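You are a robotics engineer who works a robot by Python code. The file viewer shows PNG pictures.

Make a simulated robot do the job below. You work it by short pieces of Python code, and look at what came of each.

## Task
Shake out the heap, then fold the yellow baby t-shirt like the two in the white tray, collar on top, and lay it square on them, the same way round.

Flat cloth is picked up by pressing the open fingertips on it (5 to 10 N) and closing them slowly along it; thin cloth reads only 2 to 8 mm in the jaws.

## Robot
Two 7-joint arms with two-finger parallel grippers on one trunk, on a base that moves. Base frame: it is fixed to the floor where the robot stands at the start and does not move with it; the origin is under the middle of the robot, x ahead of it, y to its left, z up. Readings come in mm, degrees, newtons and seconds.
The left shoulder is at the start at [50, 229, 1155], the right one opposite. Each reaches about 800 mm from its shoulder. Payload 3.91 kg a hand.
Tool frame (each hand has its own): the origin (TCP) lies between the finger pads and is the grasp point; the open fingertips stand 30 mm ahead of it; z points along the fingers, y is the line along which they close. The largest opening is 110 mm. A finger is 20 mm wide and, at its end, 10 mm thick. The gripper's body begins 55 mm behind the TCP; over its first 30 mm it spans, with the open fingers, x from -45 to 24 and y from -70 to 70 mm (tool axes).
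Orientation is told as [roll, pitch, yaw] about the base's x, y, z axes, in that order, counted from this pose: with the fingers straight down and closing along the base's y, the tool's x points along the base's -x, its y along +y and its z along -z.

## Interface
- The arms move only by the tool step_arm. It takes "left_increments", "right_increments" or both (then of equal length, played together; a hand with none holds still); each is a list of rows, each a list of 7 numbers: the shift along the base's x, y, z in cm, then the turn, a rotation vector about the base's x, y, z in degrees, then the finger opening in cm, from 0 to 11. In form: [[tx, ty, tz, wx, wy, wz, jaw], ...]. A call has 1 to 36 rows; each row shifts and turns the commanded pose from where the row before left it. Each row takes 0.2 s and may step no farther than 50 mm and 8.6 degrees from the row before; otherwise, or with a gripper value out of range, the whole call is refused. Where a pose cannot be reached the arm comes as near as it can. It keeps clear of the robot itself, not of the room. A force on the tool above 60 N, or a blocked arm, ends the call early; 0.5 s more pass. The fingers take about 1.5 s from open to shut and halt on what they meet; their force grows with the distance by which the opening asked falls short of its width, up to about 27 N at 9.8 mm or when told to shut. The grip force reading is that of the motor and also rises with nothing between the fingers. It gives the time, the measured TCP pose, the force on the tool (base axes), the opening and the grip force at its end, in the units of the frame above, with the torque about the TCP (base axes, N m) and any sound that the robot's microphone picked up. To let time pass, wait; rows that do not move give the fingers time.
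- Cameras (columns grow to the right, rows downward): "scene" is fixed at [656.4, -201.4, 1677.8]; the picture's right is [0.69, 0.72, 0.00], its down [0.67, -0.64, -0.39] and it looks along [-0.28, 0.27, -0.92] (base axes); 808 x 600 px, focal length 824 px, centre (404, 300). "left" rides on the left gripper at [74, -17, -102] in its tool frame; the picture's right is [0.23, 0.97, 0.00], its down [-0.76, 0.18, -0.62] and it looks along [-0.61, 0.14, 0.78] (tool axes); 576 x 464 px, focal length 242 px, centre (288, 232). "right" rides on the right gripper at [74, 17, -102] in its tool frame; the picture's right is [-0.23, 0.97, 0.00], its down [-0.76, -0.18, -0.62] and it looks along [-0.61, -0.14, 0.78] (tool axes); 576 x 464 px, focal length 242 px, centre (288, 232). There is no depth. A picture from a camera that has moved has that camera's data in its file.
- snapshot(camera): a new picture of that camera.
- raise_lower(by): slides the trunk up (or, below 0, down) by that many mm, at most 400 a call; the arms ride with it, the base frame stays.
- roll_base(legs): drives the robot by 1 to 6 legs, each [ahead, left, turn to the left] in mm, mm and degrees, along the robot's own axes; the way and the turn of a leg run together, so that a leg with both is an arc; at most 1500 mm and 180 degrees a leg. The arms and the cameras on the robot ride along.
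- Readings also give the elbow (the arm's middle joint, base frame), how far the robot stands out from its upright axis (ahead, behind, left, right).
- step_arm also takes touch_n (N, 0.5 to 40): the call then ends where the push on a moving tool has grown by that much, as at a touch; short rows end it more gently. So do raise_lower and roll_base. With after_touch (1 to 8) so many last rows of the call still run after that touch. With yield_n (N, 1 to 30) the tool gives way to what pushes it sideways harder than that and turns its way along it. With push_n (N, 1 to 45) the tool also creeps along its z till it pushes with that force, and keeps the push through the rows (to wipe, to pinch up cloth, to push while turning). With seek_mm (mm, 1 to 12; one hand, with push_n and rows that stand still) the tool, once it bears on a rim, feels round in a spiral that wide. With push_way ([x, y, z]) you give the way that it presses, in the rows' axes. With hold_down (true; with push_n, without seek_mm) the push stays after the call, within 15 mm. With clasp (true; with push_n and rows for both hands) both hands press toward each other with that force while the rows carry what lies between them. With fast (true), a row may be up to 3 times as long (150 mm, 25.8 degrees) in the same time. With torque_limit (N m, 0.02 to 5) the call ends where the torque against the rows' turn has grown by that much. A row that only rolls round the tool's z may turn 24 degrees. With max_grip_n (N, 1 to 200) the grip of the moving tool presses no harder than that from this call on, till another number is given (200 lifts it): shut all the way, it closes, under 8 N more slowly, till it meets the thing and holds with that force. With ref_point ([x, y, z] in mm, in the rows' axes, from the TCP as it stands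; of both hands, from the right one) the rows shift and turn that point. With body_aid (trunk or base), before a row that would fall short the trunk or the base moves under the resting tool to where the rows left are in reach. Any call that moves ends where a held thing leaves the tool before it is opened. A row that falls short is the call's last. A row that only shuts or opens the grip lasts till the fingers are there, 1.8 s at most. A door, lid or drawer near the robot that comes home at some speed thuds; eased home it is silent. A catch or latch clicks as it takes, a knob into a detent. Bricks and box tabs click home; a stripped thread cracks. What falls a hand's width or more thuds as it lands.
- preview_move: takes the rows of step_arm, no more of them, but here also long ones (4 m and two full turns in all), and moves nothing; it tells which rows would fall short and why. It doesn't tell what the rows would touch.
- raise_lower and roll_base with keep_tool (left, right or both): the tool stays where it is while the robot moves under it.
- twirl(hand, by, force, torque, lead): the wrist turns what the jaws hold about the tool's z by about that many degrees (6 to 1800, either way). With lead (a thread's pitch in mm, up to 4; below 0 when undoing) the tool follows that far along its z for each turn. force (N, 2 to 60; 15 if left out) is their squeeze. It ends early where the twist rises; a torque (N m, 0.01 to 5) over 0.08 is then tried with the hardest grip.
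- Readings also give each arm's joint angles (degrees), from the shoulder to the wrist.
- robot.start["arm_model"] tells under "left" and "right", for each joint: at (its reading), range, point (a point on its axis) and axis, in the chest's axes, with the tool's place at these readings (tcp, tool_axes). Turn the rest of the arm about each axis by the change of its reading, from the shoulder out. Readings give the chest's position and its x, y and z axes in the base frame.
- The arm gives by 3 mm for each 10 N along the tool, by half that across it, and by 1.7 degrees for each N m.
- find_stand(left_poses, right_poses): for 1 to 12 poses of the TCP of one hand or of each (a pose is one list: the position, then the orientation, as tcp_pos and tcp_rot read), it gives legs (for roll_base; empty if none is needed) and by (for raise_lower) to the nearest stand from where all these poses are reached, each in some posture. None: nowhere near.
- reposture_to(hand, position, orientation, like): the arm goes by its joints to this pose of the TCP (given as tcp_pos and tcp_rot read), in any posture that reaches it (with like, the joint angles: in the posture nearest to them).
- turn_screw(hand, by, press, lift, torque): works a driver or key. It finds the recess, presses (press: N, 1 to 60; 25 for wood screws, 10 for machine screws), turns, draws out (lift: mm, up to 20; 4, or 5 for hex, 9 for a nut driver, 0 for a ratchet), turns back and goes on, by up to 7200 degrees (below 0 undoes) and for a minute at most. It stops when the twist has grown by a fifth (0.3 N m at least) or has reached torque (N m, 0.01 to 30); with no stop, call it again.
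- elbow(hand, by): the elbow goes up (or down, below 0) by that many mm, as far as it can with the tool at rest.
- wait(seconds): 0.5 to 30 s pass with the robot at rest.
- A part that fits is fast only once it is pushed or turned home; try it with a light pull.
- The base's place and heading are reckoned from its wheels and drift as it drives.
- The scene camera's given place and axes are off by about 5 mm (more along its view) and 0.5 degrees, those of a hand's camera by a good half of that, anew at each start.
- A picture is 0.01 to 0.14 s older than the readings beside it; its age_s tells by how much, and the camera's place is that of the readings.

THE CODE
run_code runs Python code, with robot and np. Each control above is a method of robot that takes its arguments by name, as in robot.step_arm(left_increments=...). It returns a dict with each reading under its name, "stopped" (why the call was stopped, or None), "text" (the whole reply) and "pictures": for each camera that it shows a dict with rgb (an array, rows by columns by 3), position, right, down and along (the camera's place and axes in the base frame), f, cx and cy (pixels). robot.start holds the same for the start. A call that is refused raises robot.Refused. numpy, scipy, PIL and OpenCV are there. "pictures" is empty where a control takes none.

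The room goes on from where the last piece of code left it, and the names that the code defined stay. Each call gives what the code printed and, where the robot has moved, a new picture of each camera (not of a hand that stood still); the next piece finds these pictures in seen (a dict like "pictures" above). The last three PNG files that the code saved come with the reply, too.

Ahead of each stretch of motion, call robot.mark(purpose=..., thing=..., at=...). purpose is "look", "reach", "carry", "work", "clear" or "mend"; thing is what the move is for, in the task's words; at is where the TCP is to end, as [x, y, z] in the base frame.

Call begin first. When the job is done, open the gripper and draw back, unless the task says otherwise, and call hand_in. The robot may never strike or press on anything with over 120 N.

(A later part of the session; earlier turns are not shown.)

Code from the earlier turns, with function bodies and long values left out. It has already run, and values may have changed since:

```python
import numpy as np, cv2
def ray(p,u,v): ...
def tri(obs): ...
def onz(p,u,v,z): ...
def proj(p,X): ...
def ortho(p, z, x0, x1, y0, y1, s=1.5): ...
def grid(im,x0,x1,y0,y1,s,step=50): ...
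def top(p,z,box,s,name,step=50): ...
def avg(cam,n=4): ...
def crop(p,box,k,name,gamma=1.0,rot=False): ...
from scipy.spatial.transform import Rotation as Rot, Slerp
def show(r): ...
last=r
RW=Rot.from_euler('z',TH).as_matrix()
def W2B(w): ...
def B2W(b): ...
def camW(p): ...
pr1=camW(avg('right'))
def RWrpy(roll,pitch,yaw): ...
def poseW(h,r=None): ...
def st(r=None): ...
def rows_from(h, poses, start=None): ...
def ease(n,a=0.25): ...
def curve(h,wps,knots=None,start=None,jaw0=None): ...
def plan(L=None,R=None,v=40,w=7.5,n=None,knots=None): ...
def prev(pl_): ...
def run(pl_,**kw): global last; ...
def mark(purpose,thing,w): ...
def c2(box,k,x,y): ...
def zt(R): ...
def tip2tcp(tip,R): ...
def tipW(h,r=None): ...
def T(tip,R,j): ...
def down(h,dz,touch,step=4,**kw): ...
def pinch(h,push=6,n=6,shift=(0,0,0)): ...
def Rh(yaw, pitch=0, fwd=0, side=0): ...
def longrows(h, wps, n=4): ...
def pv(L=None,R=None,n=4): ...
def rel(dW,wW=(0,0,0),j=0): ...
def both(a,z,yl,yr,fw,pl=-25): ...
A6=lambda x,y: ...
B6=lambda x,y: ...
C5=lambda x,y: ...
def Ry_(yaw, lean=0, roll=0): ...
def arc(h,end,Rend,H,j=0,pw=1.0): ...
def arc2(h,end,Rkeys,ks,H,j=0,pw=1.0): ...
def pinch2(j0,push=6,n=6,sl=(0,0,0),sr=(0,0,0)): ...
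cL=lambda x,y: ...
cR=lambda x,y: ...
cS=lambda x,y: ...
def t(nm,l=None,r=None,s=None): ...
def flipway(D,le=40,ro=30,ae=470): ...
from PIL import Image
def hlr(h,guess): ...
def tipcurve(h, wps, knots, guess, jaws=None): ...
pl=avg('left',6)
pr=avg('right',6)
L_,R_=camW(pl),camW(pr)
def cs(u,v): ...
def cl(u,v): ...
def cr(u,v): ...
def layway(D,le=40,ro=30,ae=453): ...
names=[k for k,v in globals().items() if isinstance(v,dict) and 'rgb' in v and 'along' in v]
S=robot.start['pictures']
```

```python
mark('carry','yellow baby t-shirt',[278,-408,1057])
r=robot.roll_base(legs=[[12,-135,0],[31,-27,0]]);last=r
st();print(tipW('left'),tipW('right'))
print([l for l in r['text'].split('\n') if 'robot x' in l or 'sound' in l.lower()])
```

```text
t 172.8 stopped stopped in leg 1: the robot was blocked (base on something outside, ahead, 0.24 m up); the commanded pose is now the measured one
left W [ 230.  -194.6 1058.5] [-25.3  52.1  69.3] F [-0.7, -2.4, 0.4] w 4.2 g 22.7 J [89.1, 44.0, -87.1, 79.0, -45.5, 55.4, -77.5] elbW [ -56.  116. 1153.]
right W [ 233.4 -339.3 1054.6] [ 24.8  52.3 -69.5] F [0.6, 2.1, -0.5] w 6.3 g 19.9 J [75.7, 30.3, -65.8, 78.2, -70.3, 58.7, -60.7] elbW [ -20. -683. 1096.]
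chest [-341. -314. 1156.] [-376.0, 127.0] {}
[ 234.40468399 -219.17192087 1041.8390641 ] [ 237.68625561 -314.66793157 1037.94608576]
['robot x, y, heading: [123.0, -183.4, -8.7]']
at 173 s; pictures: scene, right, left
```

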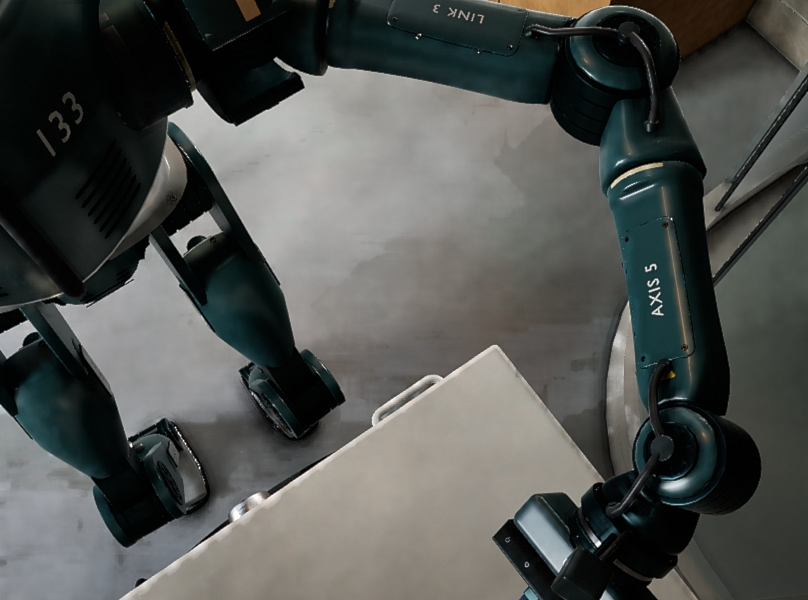

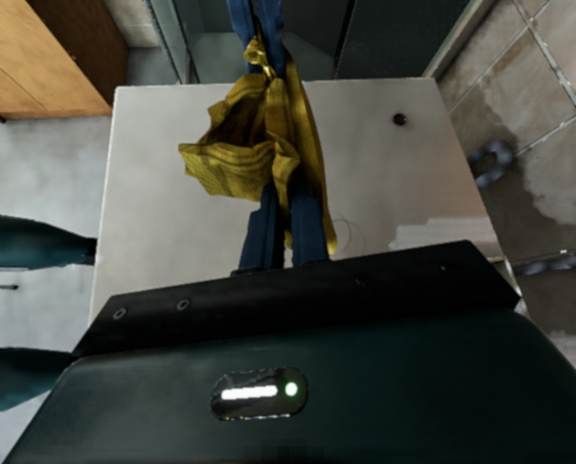

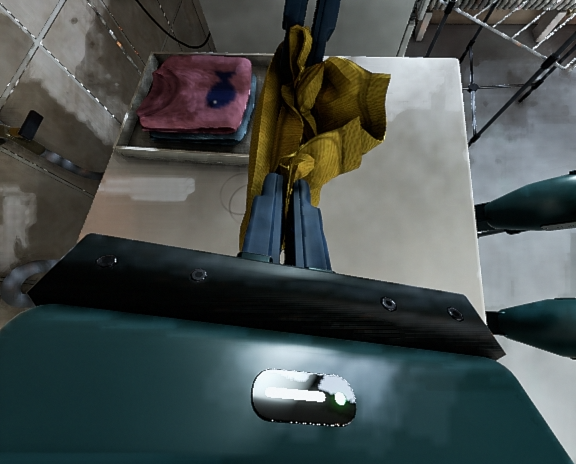

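```python
print(last['text'])
ps=avg('scene',6)
crop(ps,(40,300,440,600),3,'a.png',0.6)
crop(S['scene'],(0,0,808,600),1.5,'b.png',0.7)
crop(pr1,(0,0,576,300),2,'c.png',0.7)
P=camW(ps)
for nm,uv in [('Lmotor front',(343,400)),('Lfoot',(295,438)),('Rmotor',(128,546)),('Rfoot',(200,508))]:
    print(nm,[onz(P,*uv,z).round() for z in (0,120,240,400)])
```

```text
time_s: 172.8
left_tcp_pos: [707.7, -155.2, 1058.5]
left_tcp_rot: [-25.3, 52.1, 60.3]
left_ft_force: [-0.7, -2.4, 0.4]
left_wrist_torque: [0.01, -0.02, -0.09]
left_width: 4.2
left_grip_force: 22.7
left_joint angles: [89.1, 44.0, -87.1, 79.0, -45.5, 55.4, -77.5]
left_elbow: [473.3, 196.0, 1152.9]
right_tcp_pos: [688.5, -298.6, 1054.6]
right_tcp_rot: [24.8, 52.3, -78.5]
right_ft_force: [0.6, 2.1, -0.5]
right_wrist_torque: [0.02, 0.0, 0.1]
right_width: 6.3
right_grip_force: 19.9
right_joint angles: [75.7, 30.3, -65.8, 78.2, -70.3, 58.7, -60.7]
right_elbow: [384.9, -598.1, 1096.5]
trunk travel left (down, up): [-376.0, 127.0]
robot x, y, heading: [123.0, -183.4, -8.7]
stands out: [625.0, 295.0, 493.0, 443.0]
chest position: [125.1, -183.8, 1156.0]
chest axes: [[0.9881, -0.1538, -0.0001], [0.1538, 0.9881, -0.0001], [0.0001, 0.0001, 1.0]]
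stops so far: 1
stopped in leg 1: the robot was blocked (base on something outside, ahead, 0.24 m up); the commanded pose is now the measured one
Lmotor front [array([-275.,  -84.,    0.]), array([-242.,  -95.,  120.]), array([-209., -107.,  240.]), array([-165., -123.,  400.])]
Lfoot [array([-264., -209.,    0.]), array([-232., -212.,  120.]), array([-200., -215.,  240.]), array([-157., -218.,  400.])]
Rmotor [array([-268., -592.,    0.]), array([-236., -567.,  120.]), array([-203., -542.,  240.]), array([-160., -510.,  400.])]
Rfoot [array([-252., -440.,    0.]), array([-220., -426.,  120.]), array([-189., -412.,  240.]), array([-147., -394.,  400.])]
at 174 s; pictures: a.png, b.png, c.png
```

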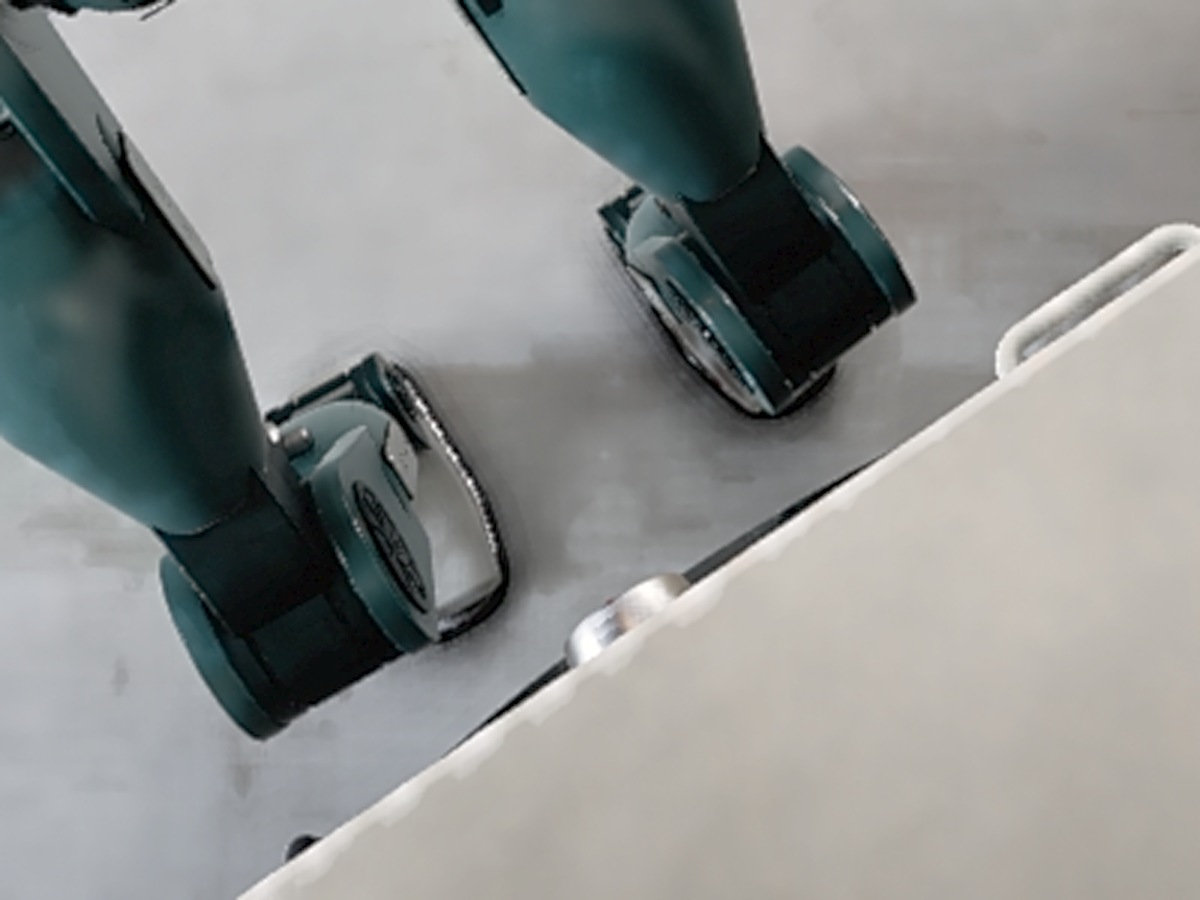

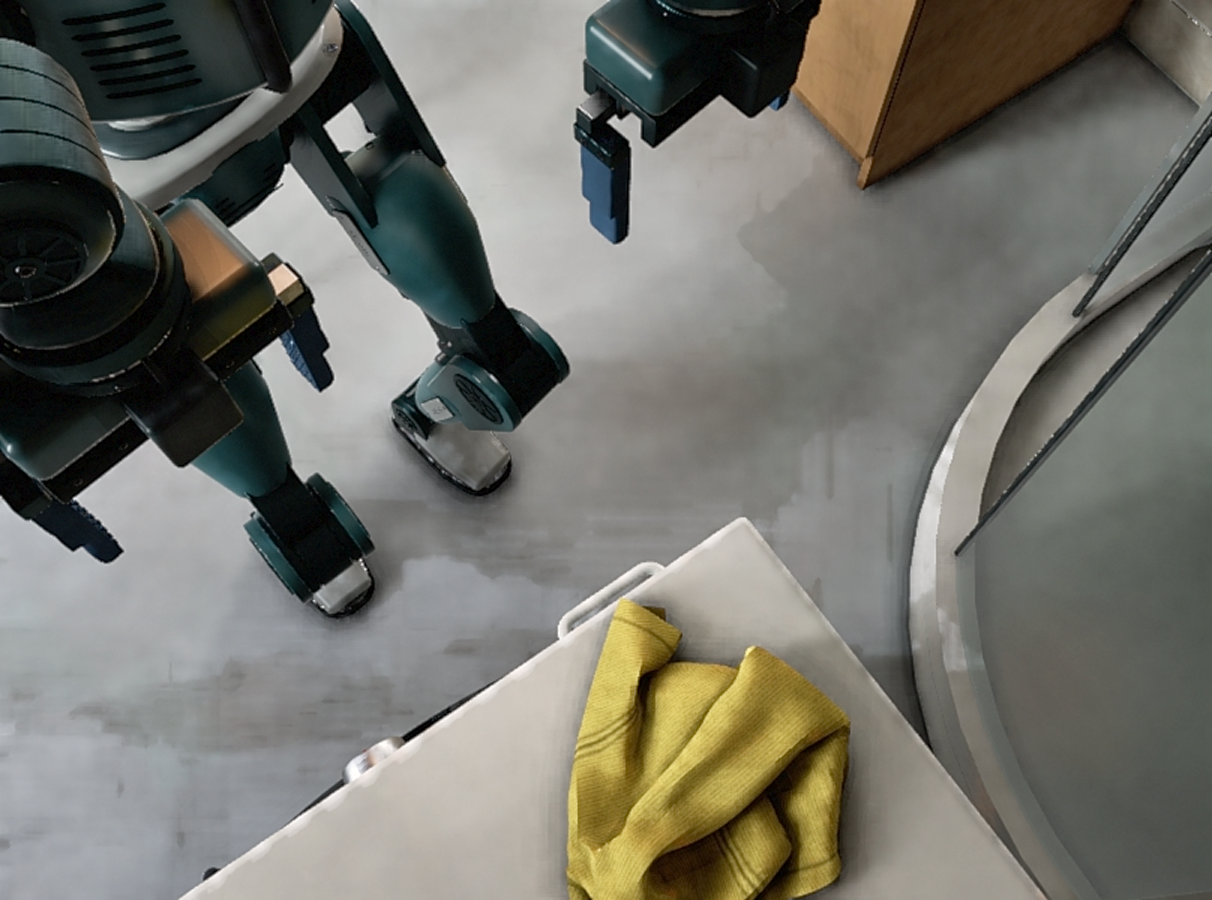

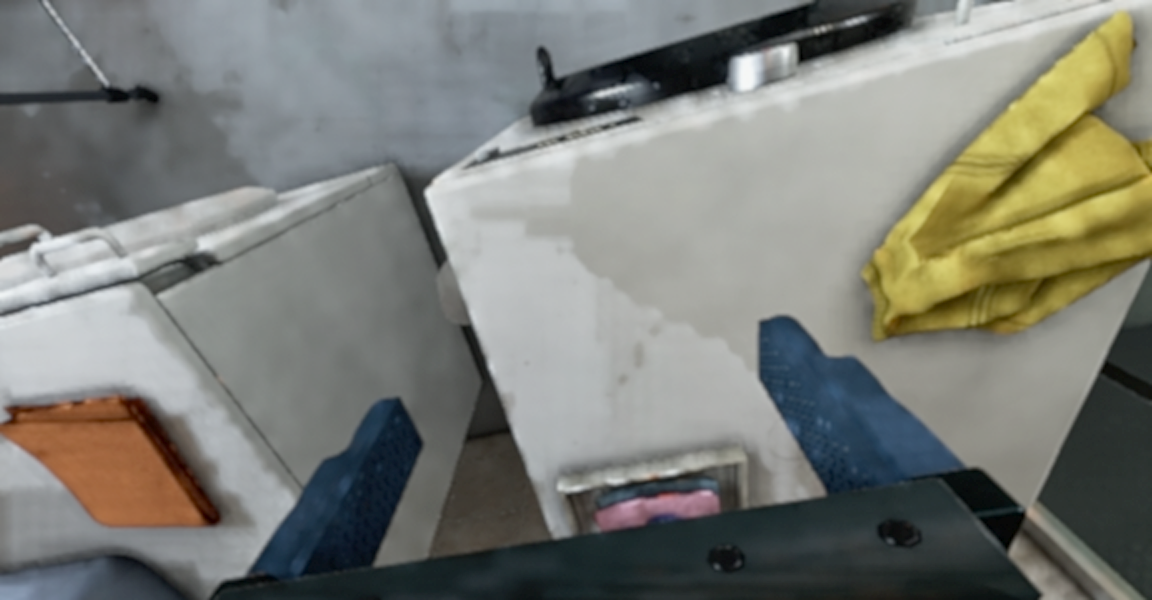

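```python
print([l for l in robot.start['text'].split('\n') if 'stands' in l or 'robot x' in l])
A0,A1=camW(S['left']),camW(S['right'])
crop(S['left'],(30,0,290,130),5,'a.png',0.5)
crop(S['right'],(190,65,390,150),6,'b.png',0.5)
crop(pr1,(245,0,480,80),5,'c.png',0.5)
print({k:(v if not isinstance(v,dict) else list(v.keys())) for k,v in robot.start.items() if k not in('text',)})
```

```text
['robot x, y, heading: [-0.1, -1.1, -0.3]', 'stands out: [449.0, 295.0, 432.0, 499.0]']
{'stopped': None, 'time_s': 0.0, 'left_tcp_pos': [404.1, 100.8, 1162.9], 'left_tcp_rot': [0.0, 0.0, 0.0], 'left_ft_force': [-0.3, -0.1, -0.1], 'left_wrist_torque': [-0.04, -0.02, 0.01], 'left_width': 110.0, 'left_grip_force': 0.0, 'left_joint angles': [114.9, 31.0, -84.5, 99.4, -65.4, 103.8, -107.5], 'left_elbow': [300.4, 372.9, 1274.6], 'right_tcp_pos': [374.9, -183.7, 1183.0], 'right_tcp_rot': [0.0, 0.1, -0.1], 'right_ft_force': [-0.1, 0.3, -0.1], 'right_wrist_torque': [0.02, 0.03, 0.04], 'right_width': 109.9, 'right_grip_force': 0.1, 'right_joint angles': [108.9, 44.2, -71.1, 107.6, -65.3, 115.2, -108.7], 'right_elbow': [270.7, -433.3, 1235.6], 'trunk travel left (down, up)': [-375.0, 128.0], 'robot x, y, heading': [-0.1, -1.1, -0.3], 'stands out': [449.0, 295.0, 432.0, 499.0], 'chest position': [0.2, 0.3, 1155.0], 'chest axes': [[1.0, 0.0, 0.0], [0.0, 1.0, 0.0], [0.0, 0.0, 1.0]], 'pictures': ['scene', 'right', 'left'], 'arm_model': ['left', 'right']}
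at 174 s; pictures: a.png, b.png, c.png
```

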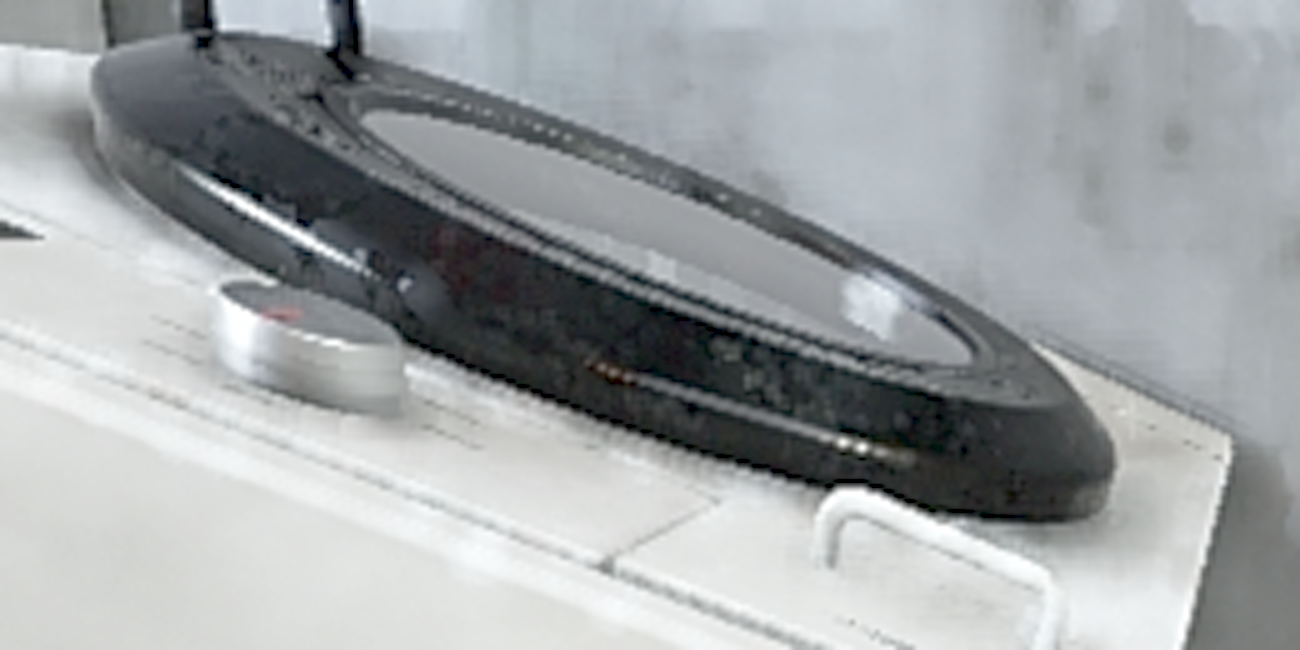

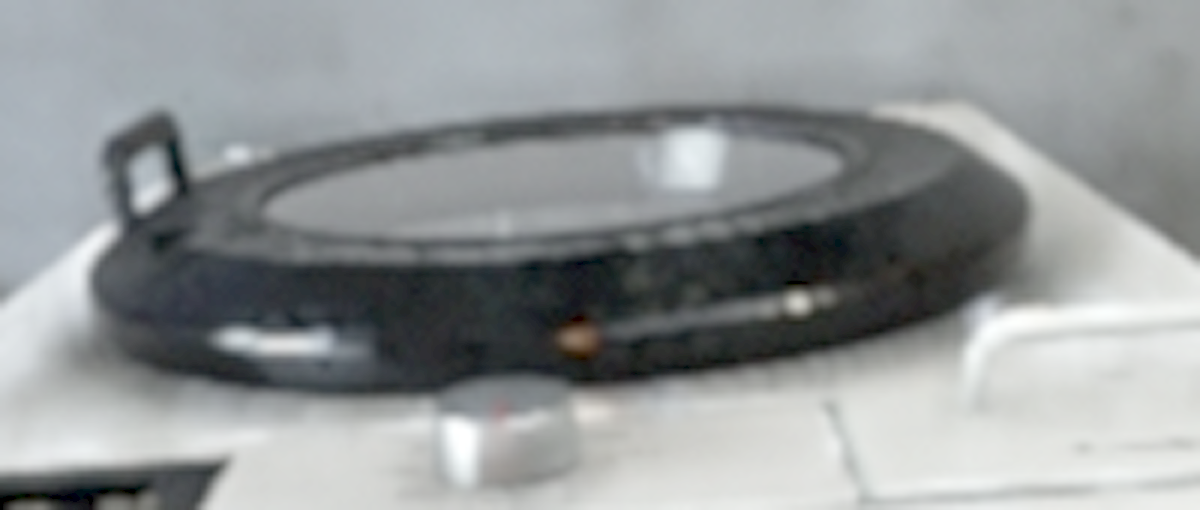

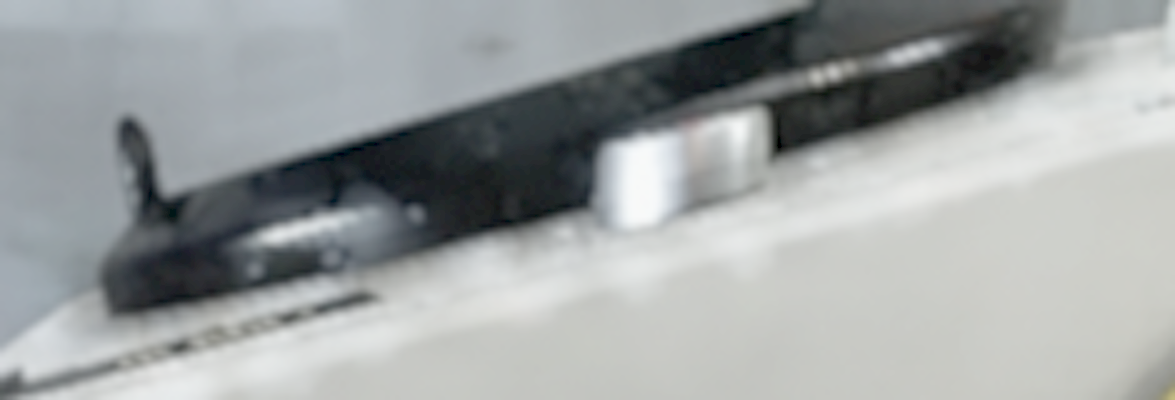

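```python
def a0(u,v): return (A0,30+u/5,v/5)
def a1(u,v): return (A1,190+u/6,65+v/6)
print('handle upper foot',tri([a0(202,40),a1(135,222)]))
print('handle lower foot',tri([a0(348,68),a1(183,195)]))
print('knob red',tri([a0(280,315),a1(500,405)]))
print('washer bottom L corner',tri([a0(1232,435),a1(962,103)]))
from scipy.optimize import least_squares
# ring front edge (outer edge of the flat front) points
e0=[(215,60),(260,115),(340,165),(450,218),(600,283),(760,345),(900,392),(1010,408),(1070,395),(1030,340),(900,265),(700,172),(500,97),(350,55)]
e1=[(165,235),(230,258),(400,268),(550,262),(700,243),(850,205),(950,160),(930,130),(800,108),(650,108),(500,120),(350,145),(230,178)]
def res(x):
    a,bc,zc,Rr=x;t=np.linspace(0,2*np.pi,1500)
    C=np.c_[np.full_like(t,a),bc+Rr*np.cos(t),zc+Rr*np.sin(t)];o=[]
    for pts,fn in((e0,a0),(e1,a1)):
        for uv in pts:
            p,u,v=fn(*uv);o.append(np.min(np.linalg.norm(proj(p,C)-[u,v],axis=1)))
    return np.array(o)
s=least_squares(res,[-50,-297,470,200],diff_step=1e-2);print(s.x.round(1),np.abs(s.fun).mean())
print('axis W',B2W([123.0,-183.4,0]).round(1))
```

```text
handle upper foot (array([ -46.88588705, -491.78624184,  526.63693837]), [1.6, 1.6])
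handle lower foot (array([ -40.78502415, -496.66881266,  410.56917489]), [0.2, 0.2])
knob red (array([ -28.41039378, -309.44389904,  788.87980576]), [0.6, 0.6])
washer bottom L corner (array([-3.46401082, -3.01695657, 20.97097194]), [2.6, 2.6])
[ -44.9 -298.9  452.6  199. ] 0.6251330382976411
axis W [-343.1 -313.9    0. ]
at 174 s; pictures: none, as the robot has not moved
```

```python
def layway(D,le=40,ro=30,ae=453,hd=0,ze=912):
    D=np.array(D,float)
    L=[T(np.array([335,-408,1040])-D,Ry_(280,55,25),0),T(np.array([410,-408,985])-D,Ry_(320,52,0),0),T(np.array([ae,-408,ze])-D,Ry_(360-hd,le,-ro),0)]
    R=[T(np.array([335,-510,1040])-D,Ry_(80,55,-25),0),T(np.array([410,-510,985])-D,Ry_(40,52,0),0),T(np.array([ae,-510,ze])-D,Ry_(hd,le,ro),0)]
    return L,R
import re
def brief(t):
    if 'every row' in t: return 'OK'
    return ' | '.join(m[0]+':'+m[1]+' '+m[2]+'mm' for m in re.findall(r'(left|right) hand would fall short: row ([\d, ]+).*?short by ([\d.]+)',t)) or t[:100]
def pv2(L,R,n=4):
    d={}
    if L: d['left_increments']=longrows('left',L,n)
    if R: d['right_increments']=longrows('right',R,n)
    return brief(robot.preview_move(**d)['text'])
for dz in (0,-60,-120,-180):
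    for le,ro in ((40,30),(46,30),(52,30)):
        print(dz,le,ro,[pv2(*layway((-4,-142,dz),le,ro,ae)) for ae in (455,470,485)])
```

```text
0 40 30 ['left:12  20.0mm | right:12  15.0mm', 'left:11, 12  13.0mm | right:11, 12  9.0mm', 'left:11, 12  26.0mm | right:11, 12  22.0mm']
0 46 30 ['OK', 'left:12  24.0mm | right:12  18.0mm', 'left:11, 12  15.0mm | right:11, 12  10.0mm']
0 52 30 ['OK', 'left:12  9.0mm', 'left:11, 12  3.0mm | right:12  24.0mm']
-60 40 30 ['left:12  11.0mm | right:12  5.0mm', 'left:11, 12  7.0mm | right:12  26.0mm', 'left:11, 12  22.0mm | right:11, 12  16.0mm']
-60 46 30 ['OK', 'left:12  12.0mm | right:12  6.0mm', 'left:11, 12  7.0mm | right:12  27.0mm']
-60 52 30 ['OK', 'OK', 'left:12  17.0mm | right:12  12.0mm']
-120 40 30 ['left:12  11.0mm | right:12  5.0mm', 'left:11, 12  9.0mm | right:11, 12  4.0mm', 'left:11, 12  25.0mm | right:11, 12  19.0mm']
-120 46 30 ['OK', 'left:12  10.0mm', 'left:11, 12  7.0mm | right:12  26.0mm']
-120 52 30 ['OK', 'OK', 'left:12  12.0mm | right:12  6.0mm']
-180 40 30 ['left:11, 12  3.0mm | right:12  16.0mm', 'left:11, 12  23.0mm | right:11, 12  17.0mm', 'left:10, 11, 12  17.0mm | right:10, 11, 12  10.0mm']
-180 46 30 ['OK', 'left:12  19.0mm | right:12  11.0mm', 'left:11, 12  22.0mm | right:11, 12  14.0mm']
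-180 52 30 ['OK', 'OK', 'left:12  17.0mm | right:12  11.0mm']
at 174 s; pictures: scene
```

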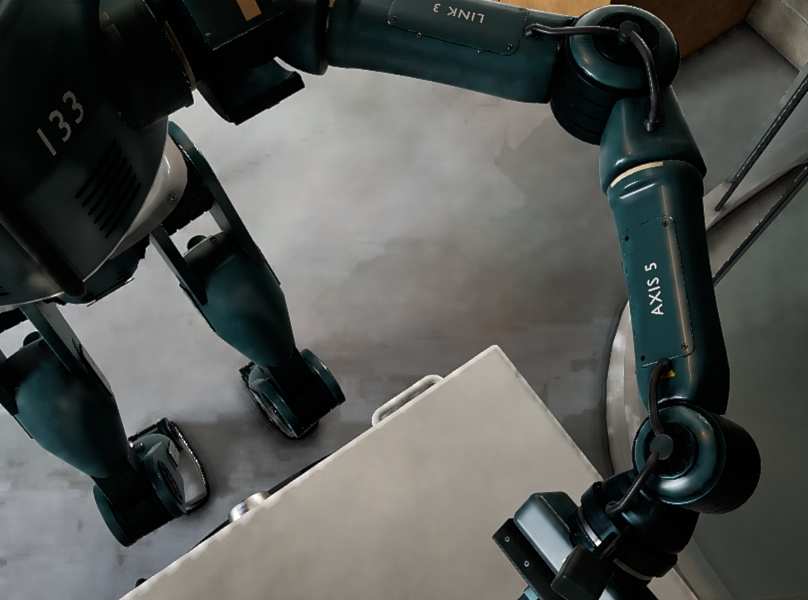

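```python
mark('carry','yellow baby t-shirt',[228,-409,1057])
r=robot.roll_base(legs=[[-5,-143,0]]);last=r
st();print(tipW('left'),tipW('right'))
print([l for l in r['text'].split('\n') if 'robot x' in l or 'sound' in l.lower()], B2W([*r['robot x, y, heading'][:2],0]))
```

```text
t 177.5 stopped stopped in leg 1: the robot was blocked (base on something outside, ahead, 0.42 m up); the commanded pose is now the measured one
left W [ 229.9 -215.2 1057.5] [-25.3  52.   69.4] F [-0.1, -2.2, -0.7] w 4.2 g 21.7 J [89.1, 44.0, -87.1, 79.2, -45.6, 55.3, -77.3] elbW [ -59.   96. 1154.]
right W [ 232.5 -358.6 1056.1] [ 24.8  52.5 -69.5] F [0.1, 0.3, 0.5] w 6.3 g 20.1 J [75.7, 30.2, -65.8, 78.2, -70.4, 58.6, -60.6] elbW [ -20. -705. 1096.]
chest [-342. -337. 1158.] [-376.0, 127.0] {}
[ 234.37401944 -239.70321214 1040.80173611] [ 236.671801   -333.90665045 1039.52140255]
['robot x, y, heading: [121.9, -199.0, -8.9]'] [-341.75935883 -329.51987899    0.        ]
at 178 s; pictures: scene, right, left
```

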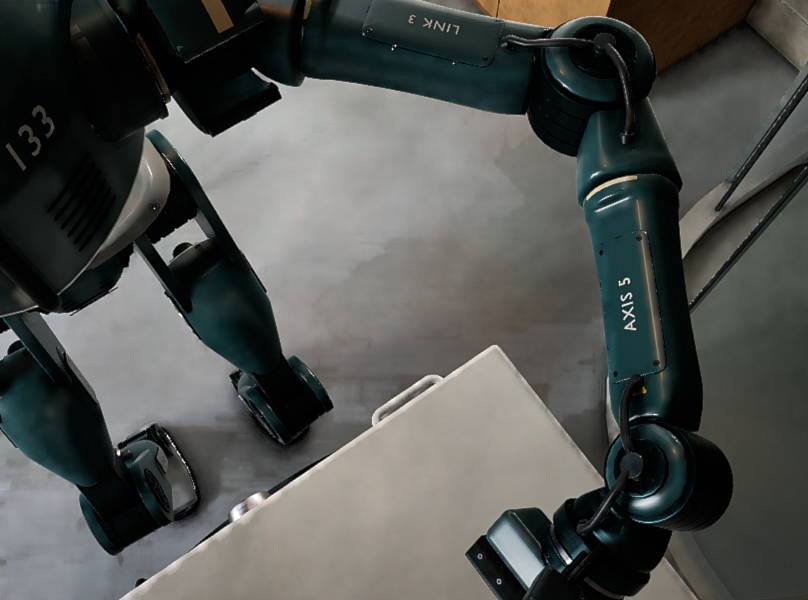

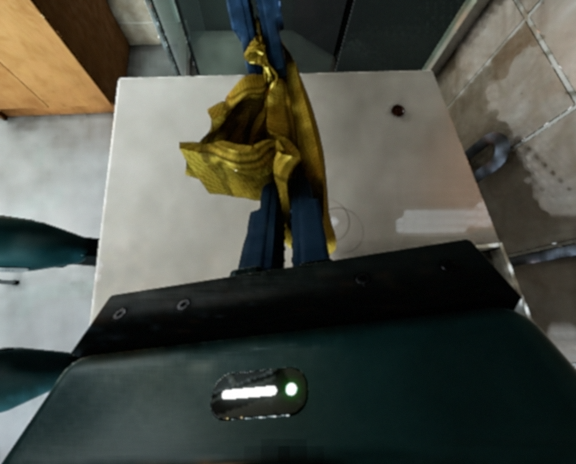

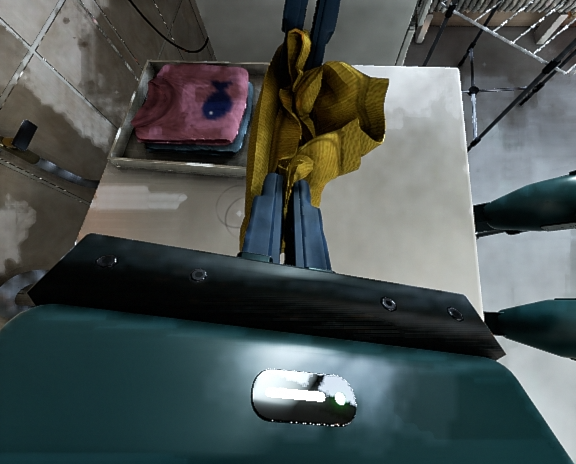

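```python
ps2=avg('scene',6)
a_=ps['rgb'][440:600,110:350];b_=ps2['rgb'][440:600,110:350]
Image.fromarray(cv2.resize((255*(np.hstack([a_,b_])/255.)**0.6).astype(np.uint8),None,fx=2.6,fy=2.6,interpolation=cv2.INTER_CUBIC)).save('a.png')
AX=np.array([-342,-334,0.])
def virt(wps,yaw,dz,back=0):
    Q=Rot.from_euler('z',-yaw,degrees=True)
    return [(Q.apply(p-AX-[-back,0,0])+AX-[0,0,dz],Q*R,j) for p,R,j in wps]
for yaw in (-7,-9,-11):
  for dz in (0,-90):
    for le,ro in ((46,30),(52,30),(58,30)):
        o=[]
        for ae in (455,470):
            L,R=layway((0,0,0),le,ro,ae,ze=920)
            o.append(pv2(virt(L,yaw,dz,2),virt(R,yaw,dz,2)))
        print(yaw,dz,le,ro,o)
```

```text
-7 0 46 30 ['right:11, 12  11.0mm', 'left:12  20.0mm | right:10, 11, 12  11.0mm']
-7 0 52 30 ['OK', 'left:12  10.0mm | right:11, 12  15.0mm']
-7 0 58 30 ['OK', 'right:12  17.0mm']
-7 -90 46 30 ['right:12  17.0mm', 'left:12  10.0mm | right:10, 11, 12  4.0mm']
-7 -90 52 30 ['OK', 'right:12  17.0mm']
-7 -90 58 30 ['OK', 'OK']
-9 0 46 30 ['right:9, 10, 11, 12  5.0mm', 'left:12  8.0mm | right:9, 10, 11, 12  16.0mm']
-9 0 52 30 ['right:11, 12  11.0mm', 'right:9, 10, 11, 12  5.0mm']
-9 0 58 30 ['OK', 'right:11, 12  22.0mm']
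-9 -90 46 30 ['right:10, 11, 12  10.0mm', 'right:9, 10, 11, 12  17.0mm']
-9 -90 52 30 ['OK', 'right:11, 12  18.0mm']
-9 -90 58 30 ['OK', 'right:12  9.0mm']
-11 0 46 30 ['right:8, 9, 10, 11, 12  11.0mm', 'right:8, 9, 10, 11, 12  11.0mm']
-11 0 52 30 ['right:8, 9, 10, 11, 12  11.0mm', 'right:8, 9, 10, 11, 12  11.0mm']
-11 0 58 30 ['right:8, 9, 11, 12  11.0mm', 'right:8, 9, 10, 11, 12  11.0mm']
-11 -90 46 30 ['right:8, 9, 10, 11, 12  17.0mm', 'right:8, 9, 10, 11, 12  17.0mm']
-11 -90 52 30 ['right:8, 9, 10, 11, 12  17.0mm', 'right:8, 9, 10, 11, 12  17.0mm']
-11 -90 58 30 ['right:8, 9  17.0mm', 'right:8, 9, 10, 11, 12  17.0mm']
at 178 s; pictures: scene, a.png
```

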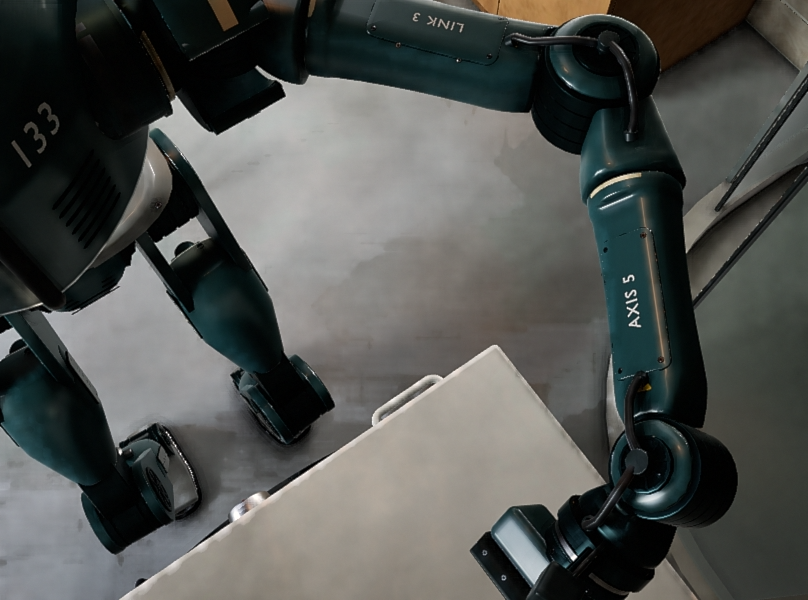

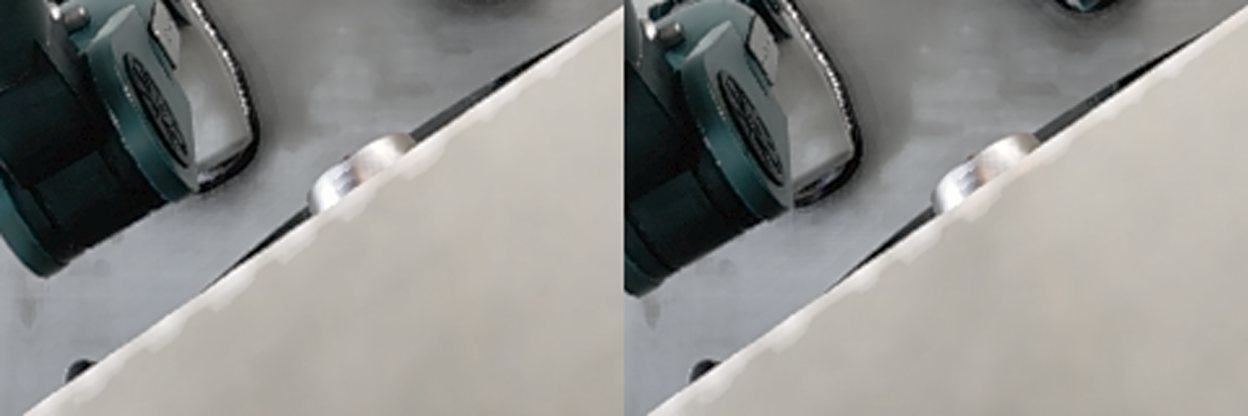

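```python
mark('carry','yellow baby t-shirt',[222,-348,1057])
r=robot.roll_base(legs=[[-4,3,-6.3]]);last=r
st();print(tipW('left'),tipW('right'))
print([l for l in r['text'].split('\n') if 'robot x' in l or 'sound' in l.lower()], B2W([*r['robot x, y, heading'][:2],0]))
```

```text
t 178.8 stopped None
left W [ 236.6 -276.6 1057.6] [-25.4  52.1  63. ] F [-0.7, -1.2, -0.9] w 4.2 g 22.4 J [89.1, 44.0, -87.1, 79.2, -45.6, 55.3, -77.3] elbW [ -15.   66. 1155.]
right W [ 222.6 -418.1 1056.1] [ 24.7  52.5 -75.7] F [-0.1, 0.6, -0.8] w 6.2 g 20.5 J [75.7, 30.2, -65.8, 78.2, -70.4, 58.6, -60.6] elbW [ -66. -734. 1095.]
chest [-345. -332. 1157.] [-376.0, 127.0] {}
[ 238.33911614 -301.49125944 1040.95283497] [ 229.35715677 -394.08390903 1039.50805791]
['robot x, y, heading: [117.9, -203.5, -15.2]'] [-345.0061571  -334.59021438    0.        ]
at 179 s; pictures: scene, right, left
```

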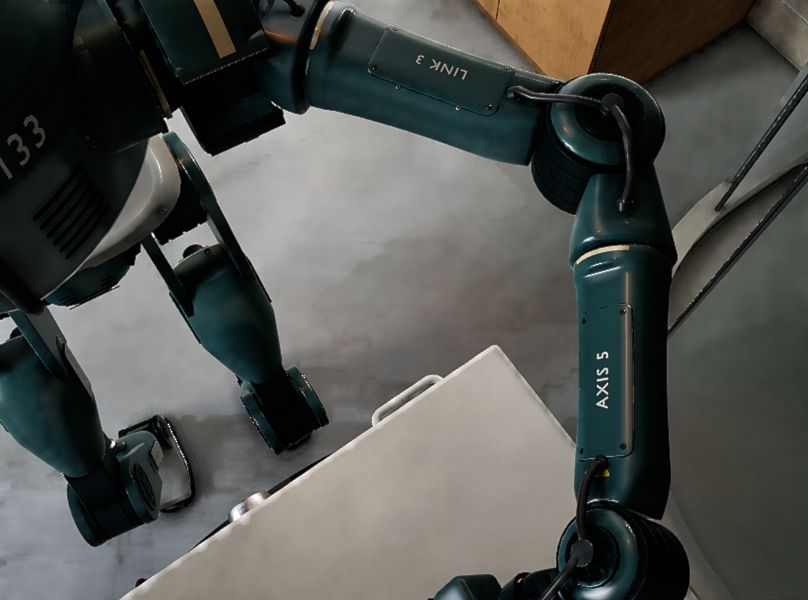

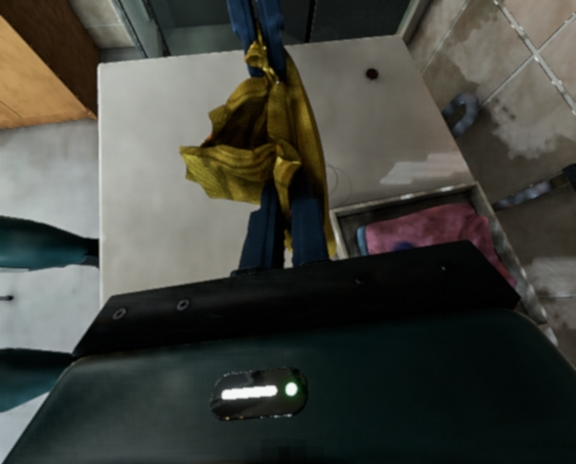

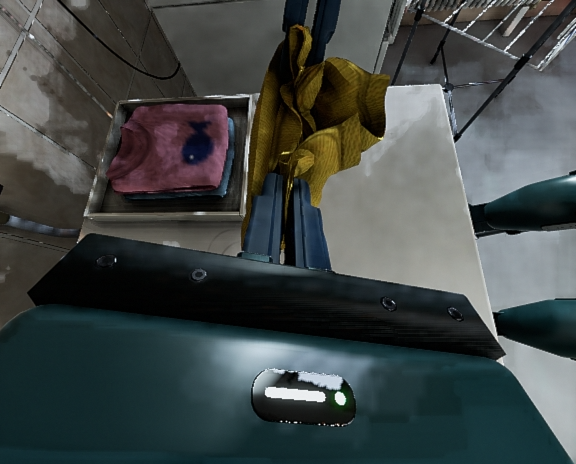

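```python
_=avg('left',4)
pl=avg('left',6);pr=avg('right',6)
L_,R_=camW(pl),camW(pr)
top(L_,890,(300,580,-600,-320),3,'a.png',20)
crop(pl,(70,80,270,235),5,'b.png',0.7)
crop(pr,(320,170,560,350),4,'c.png',0.7)
print(L_['position'].round(1),R_['position'].round(1))
```

```text
[ 225.3 -233.3 1177.7] [ 203.1 -459.1 1174.9]
at 179 s; pictures: a.png, b.png, c.png
```

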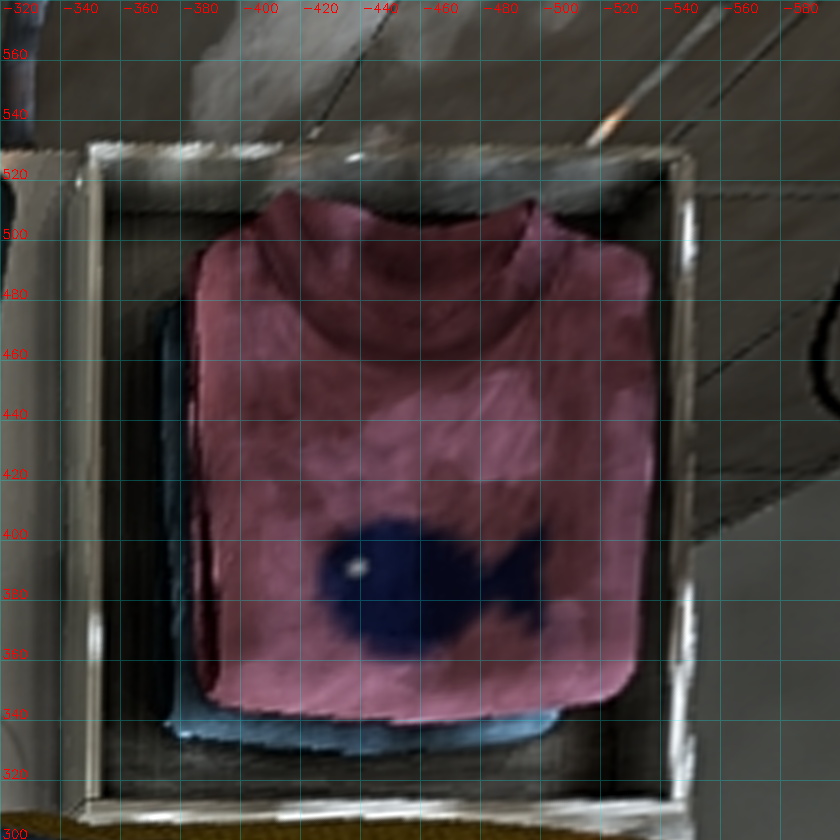

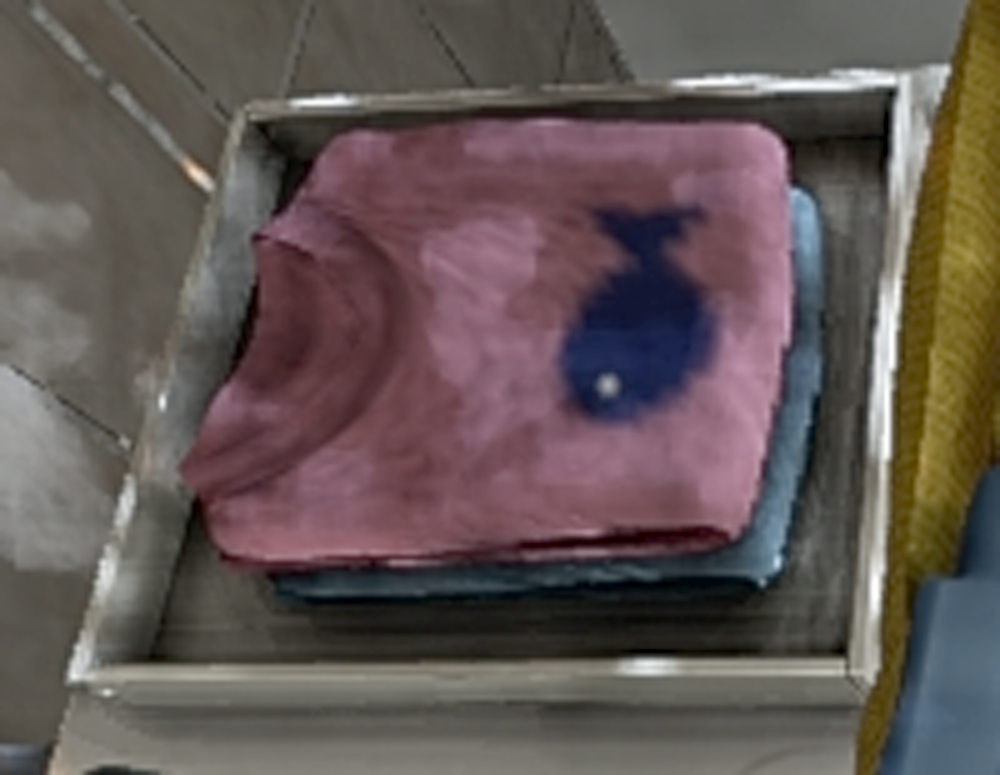

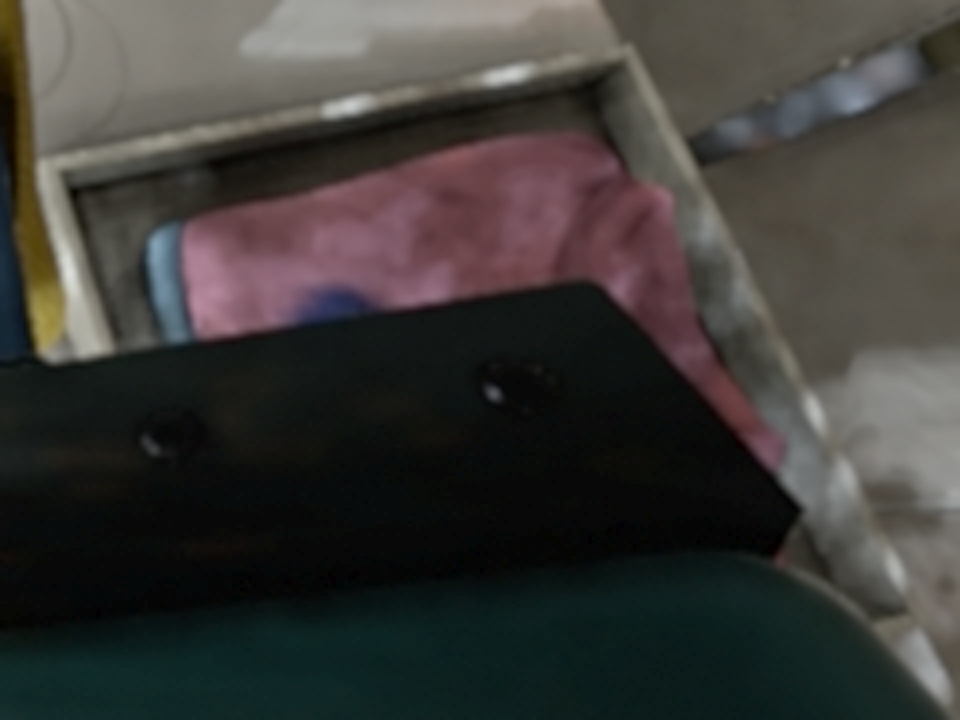

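```python
def cl(u,v): return (L_,70+u/5,80+v/5)
def cr(u,v): return (R_,320+u/4,170+v/4)
print('pink collar L',tri([cl(180,470),cr(668,195)]))
print('rim far L',tri([cl(72,682),cr(628,45)]))
print('rim near L',tri([cl(872,688),cr(42,160)]))
BC=-460;HS=48.5
def sym(a,z,hd,le,ro,hs=HS,bc=BC): return [a,bc+hs,z,360-hd,le,ro],[a,bc-hs,z,hd,le,-ro]
def W6(x,j=0): return T(x[:3],Ry_(*x[3:]),j)
for ae,le in ((452,50),(452,52),(458,52),(458,56),(465,58)):
    way=[sym(365,1022,72,55,18),sym(418,975,38,53,-2),sym(ae,920,0,le,-30)]
    print(ae,le,pv2([W6(w[0]) for w in way],[W6(w[1]) for w in way]))
way=[sym(310,1040,84,55,17,hs=48,bc=-420),sym(365,1022,72,55,18)]
kn=[0,0.58,1]
gl=tipcurve('left',[w[0] for w in way],kn,[264,55,15]);gr=tipcurve('right',[w[1] for w in way],kn,[84,55,-15])
for s in np.linspace(0,1,6):
    print(round(s,2),gl.f(s).round(),gr.f(s).round(),np.linalg.norm(gl.f(s)[:3]-gr.f(s)[:3]).round(1))
pl_=plan(L=gl,R=gr,v=22,w=6)
r=prev(pl_)
```

```text
pink collar L (array([ 512.53823974, -413.08620802,  890.49713091]), [1.4, 1.4])
rim far L (array([ 540.772767 , -353.1037479,  877.4520944]), [1.5, 1.5])
rim near L (array([ 311.06822754, -350.86648392,  872.77258665]), [0.2, 0.2])
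452 50 right:12  8.0mm
452 52 OK
458 52 right:12  13.0mm
458 56 OK
465 58 left:12  4.0mm
0.0 [ 238. -301. 1041.  264.   55.   15.] [ 229. -394. 1040.   84.   55.  -15.] 93.0
0.2 [ 263. -328. 1041.  267.   55.   16.] [ 258. -422. 1040.   84.   55.  -16.] 94.2
0.4 [ 287. -352. 1041.  272.   55.   17.] [ 286. -447. 1040.   84.   55.  -16.] 95.2
0.6 [ 313. -374. 1040.  276.   55.   17.] [ 313. -470. 1040.   84.   55.  -17.] 96.1
0.8 [ 338. -394. 1033.  282.   55.   18.] [ 339. -491. 1034.   80.   55.  -18.] 96.7
1.0 [ 365. -411. 1022.  288.   55.   18.] [ 365. -508. 1022.   72.   55.  -18.] 97.0
11 rows: every row is in reach
at 179 s; pictures: scene
```

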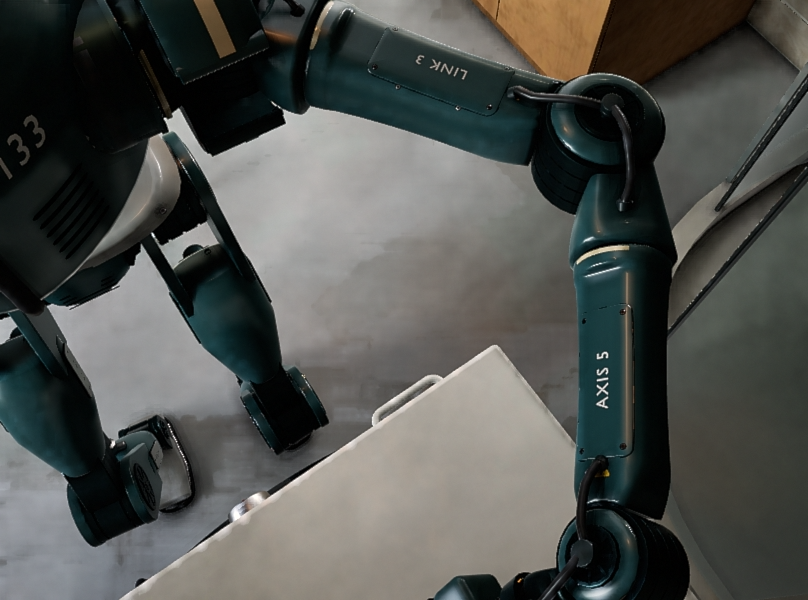

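```python
for dz in (60,85,110):
  for ae,le in ((452,48),(456,50),(460,52),(464,54),(470,58)):
    way=[sym(365,1022+dz,72,55,18),sym(418,975+dz,38,53,-2),sym(ae,920+dz,0,le,-30)]
    print(dz,ae,le,pv2([W6(w[0]) for w in way],[W6(w[1]) for w in way]))
```

```text
60 452 48 OK
60 456 50 OK
60 460 52 OK
60 464 54 OK
60 470 58 OK
85 452 48 OK
85 456 50 OK
85 460 52 OK
85 464 54 OK
85 470 58 OK
110 452 48 OK
110 456 50 OK
110 460 52 OK
110 464 54 OK
110 470 58 OK
at 179 s; pictures: scene
```

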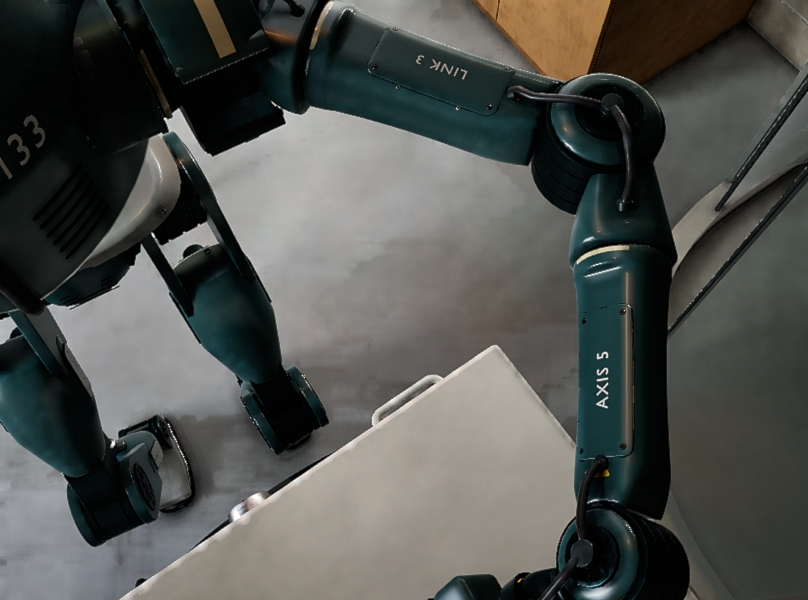

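```python
way=[sym(305,1066,82,55,17,hs=48,bc=-412),sym(365,1084,70,55,17)]
kn=[0,0.56,1]
gl=tipcurve('left',[w[0] for w in way],kn,[264,55,15]);gr=tipcurve('right',[w[1] for w in way],kn,[84,55,-15])
pl_=plan(L=gl,R=gr,v=24,w=6)
r=prev(pl_)
if 'every row' in r['text']:
    mark('carry','yellow baby t-shirt',[356,-460,1040])
    r=run(pl_)
    print(tipW('left'),tipW('right'))
    if not r['stopped']:
        plh=avg('left',2);prh=avg('right',2)
        r=robot.raise_lower(by=-60);last=r;st()
        print(tipW('left'),tipW('right'))
```

```text
10 rows: every row is in reach
t 181.4 stopped None
left W [ 348.4 -390.2 1101.5] [-28.1  51.4  87.2] F [0.2, -2.1, -0.2] w 4.1 g 21.8 J [98.2, 18.1, -96.6, 55.1, -59.4, 37.6, -47.0] elbW [  37.  -64. 1197.]
right W [ 350.3 -531.3 1098.4] [ 28.3  51.6 -87.3] F [0.6, 3.6, -0.3] w 6.2 g 20.3 J [87.1, 17.5, -61.9, 31.8, -68.3, 67.6, -78.8] elbW [ -28. -673. 1152.]
chest [-345. -332. 1157.] [-376.0, 127.0] {}
[ 361.53326589 -411.54508331 1084.9897714 ] [ 363.56440011 -509.98981313 1081.99280339]
t 183.2 stopped None
left W [ 349.5 -389.3 1042.3] [-27.9  51.5  87.3] F [-1.2, -2.2, 0.0] w 4.1 g 22.2 J [98.7, 17.9, -97.8, 54.8, -57.8, 37.2, -47.7] elbW [  34.  -67. 1141.]
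right W [ 350.  -531.8 1039.8] [ 28.3  51.7 -87.3] F [0.2, 1.7, -0.4] w 6.2 g 19.7 J [87.5, 17.3, -62.6, 31.1, -67.5, 67.7, -79.1] elbW [ -28. -669. 1091.]
chest [-345. -333. 1097.] [-316.0, 187.0] {}
[ 362.55069862 -410.70590761 1025.7952888 ] [ 363.2305511  -510.41888959 1023.42895795]
at 183 s; pictures: scene, right, left
```

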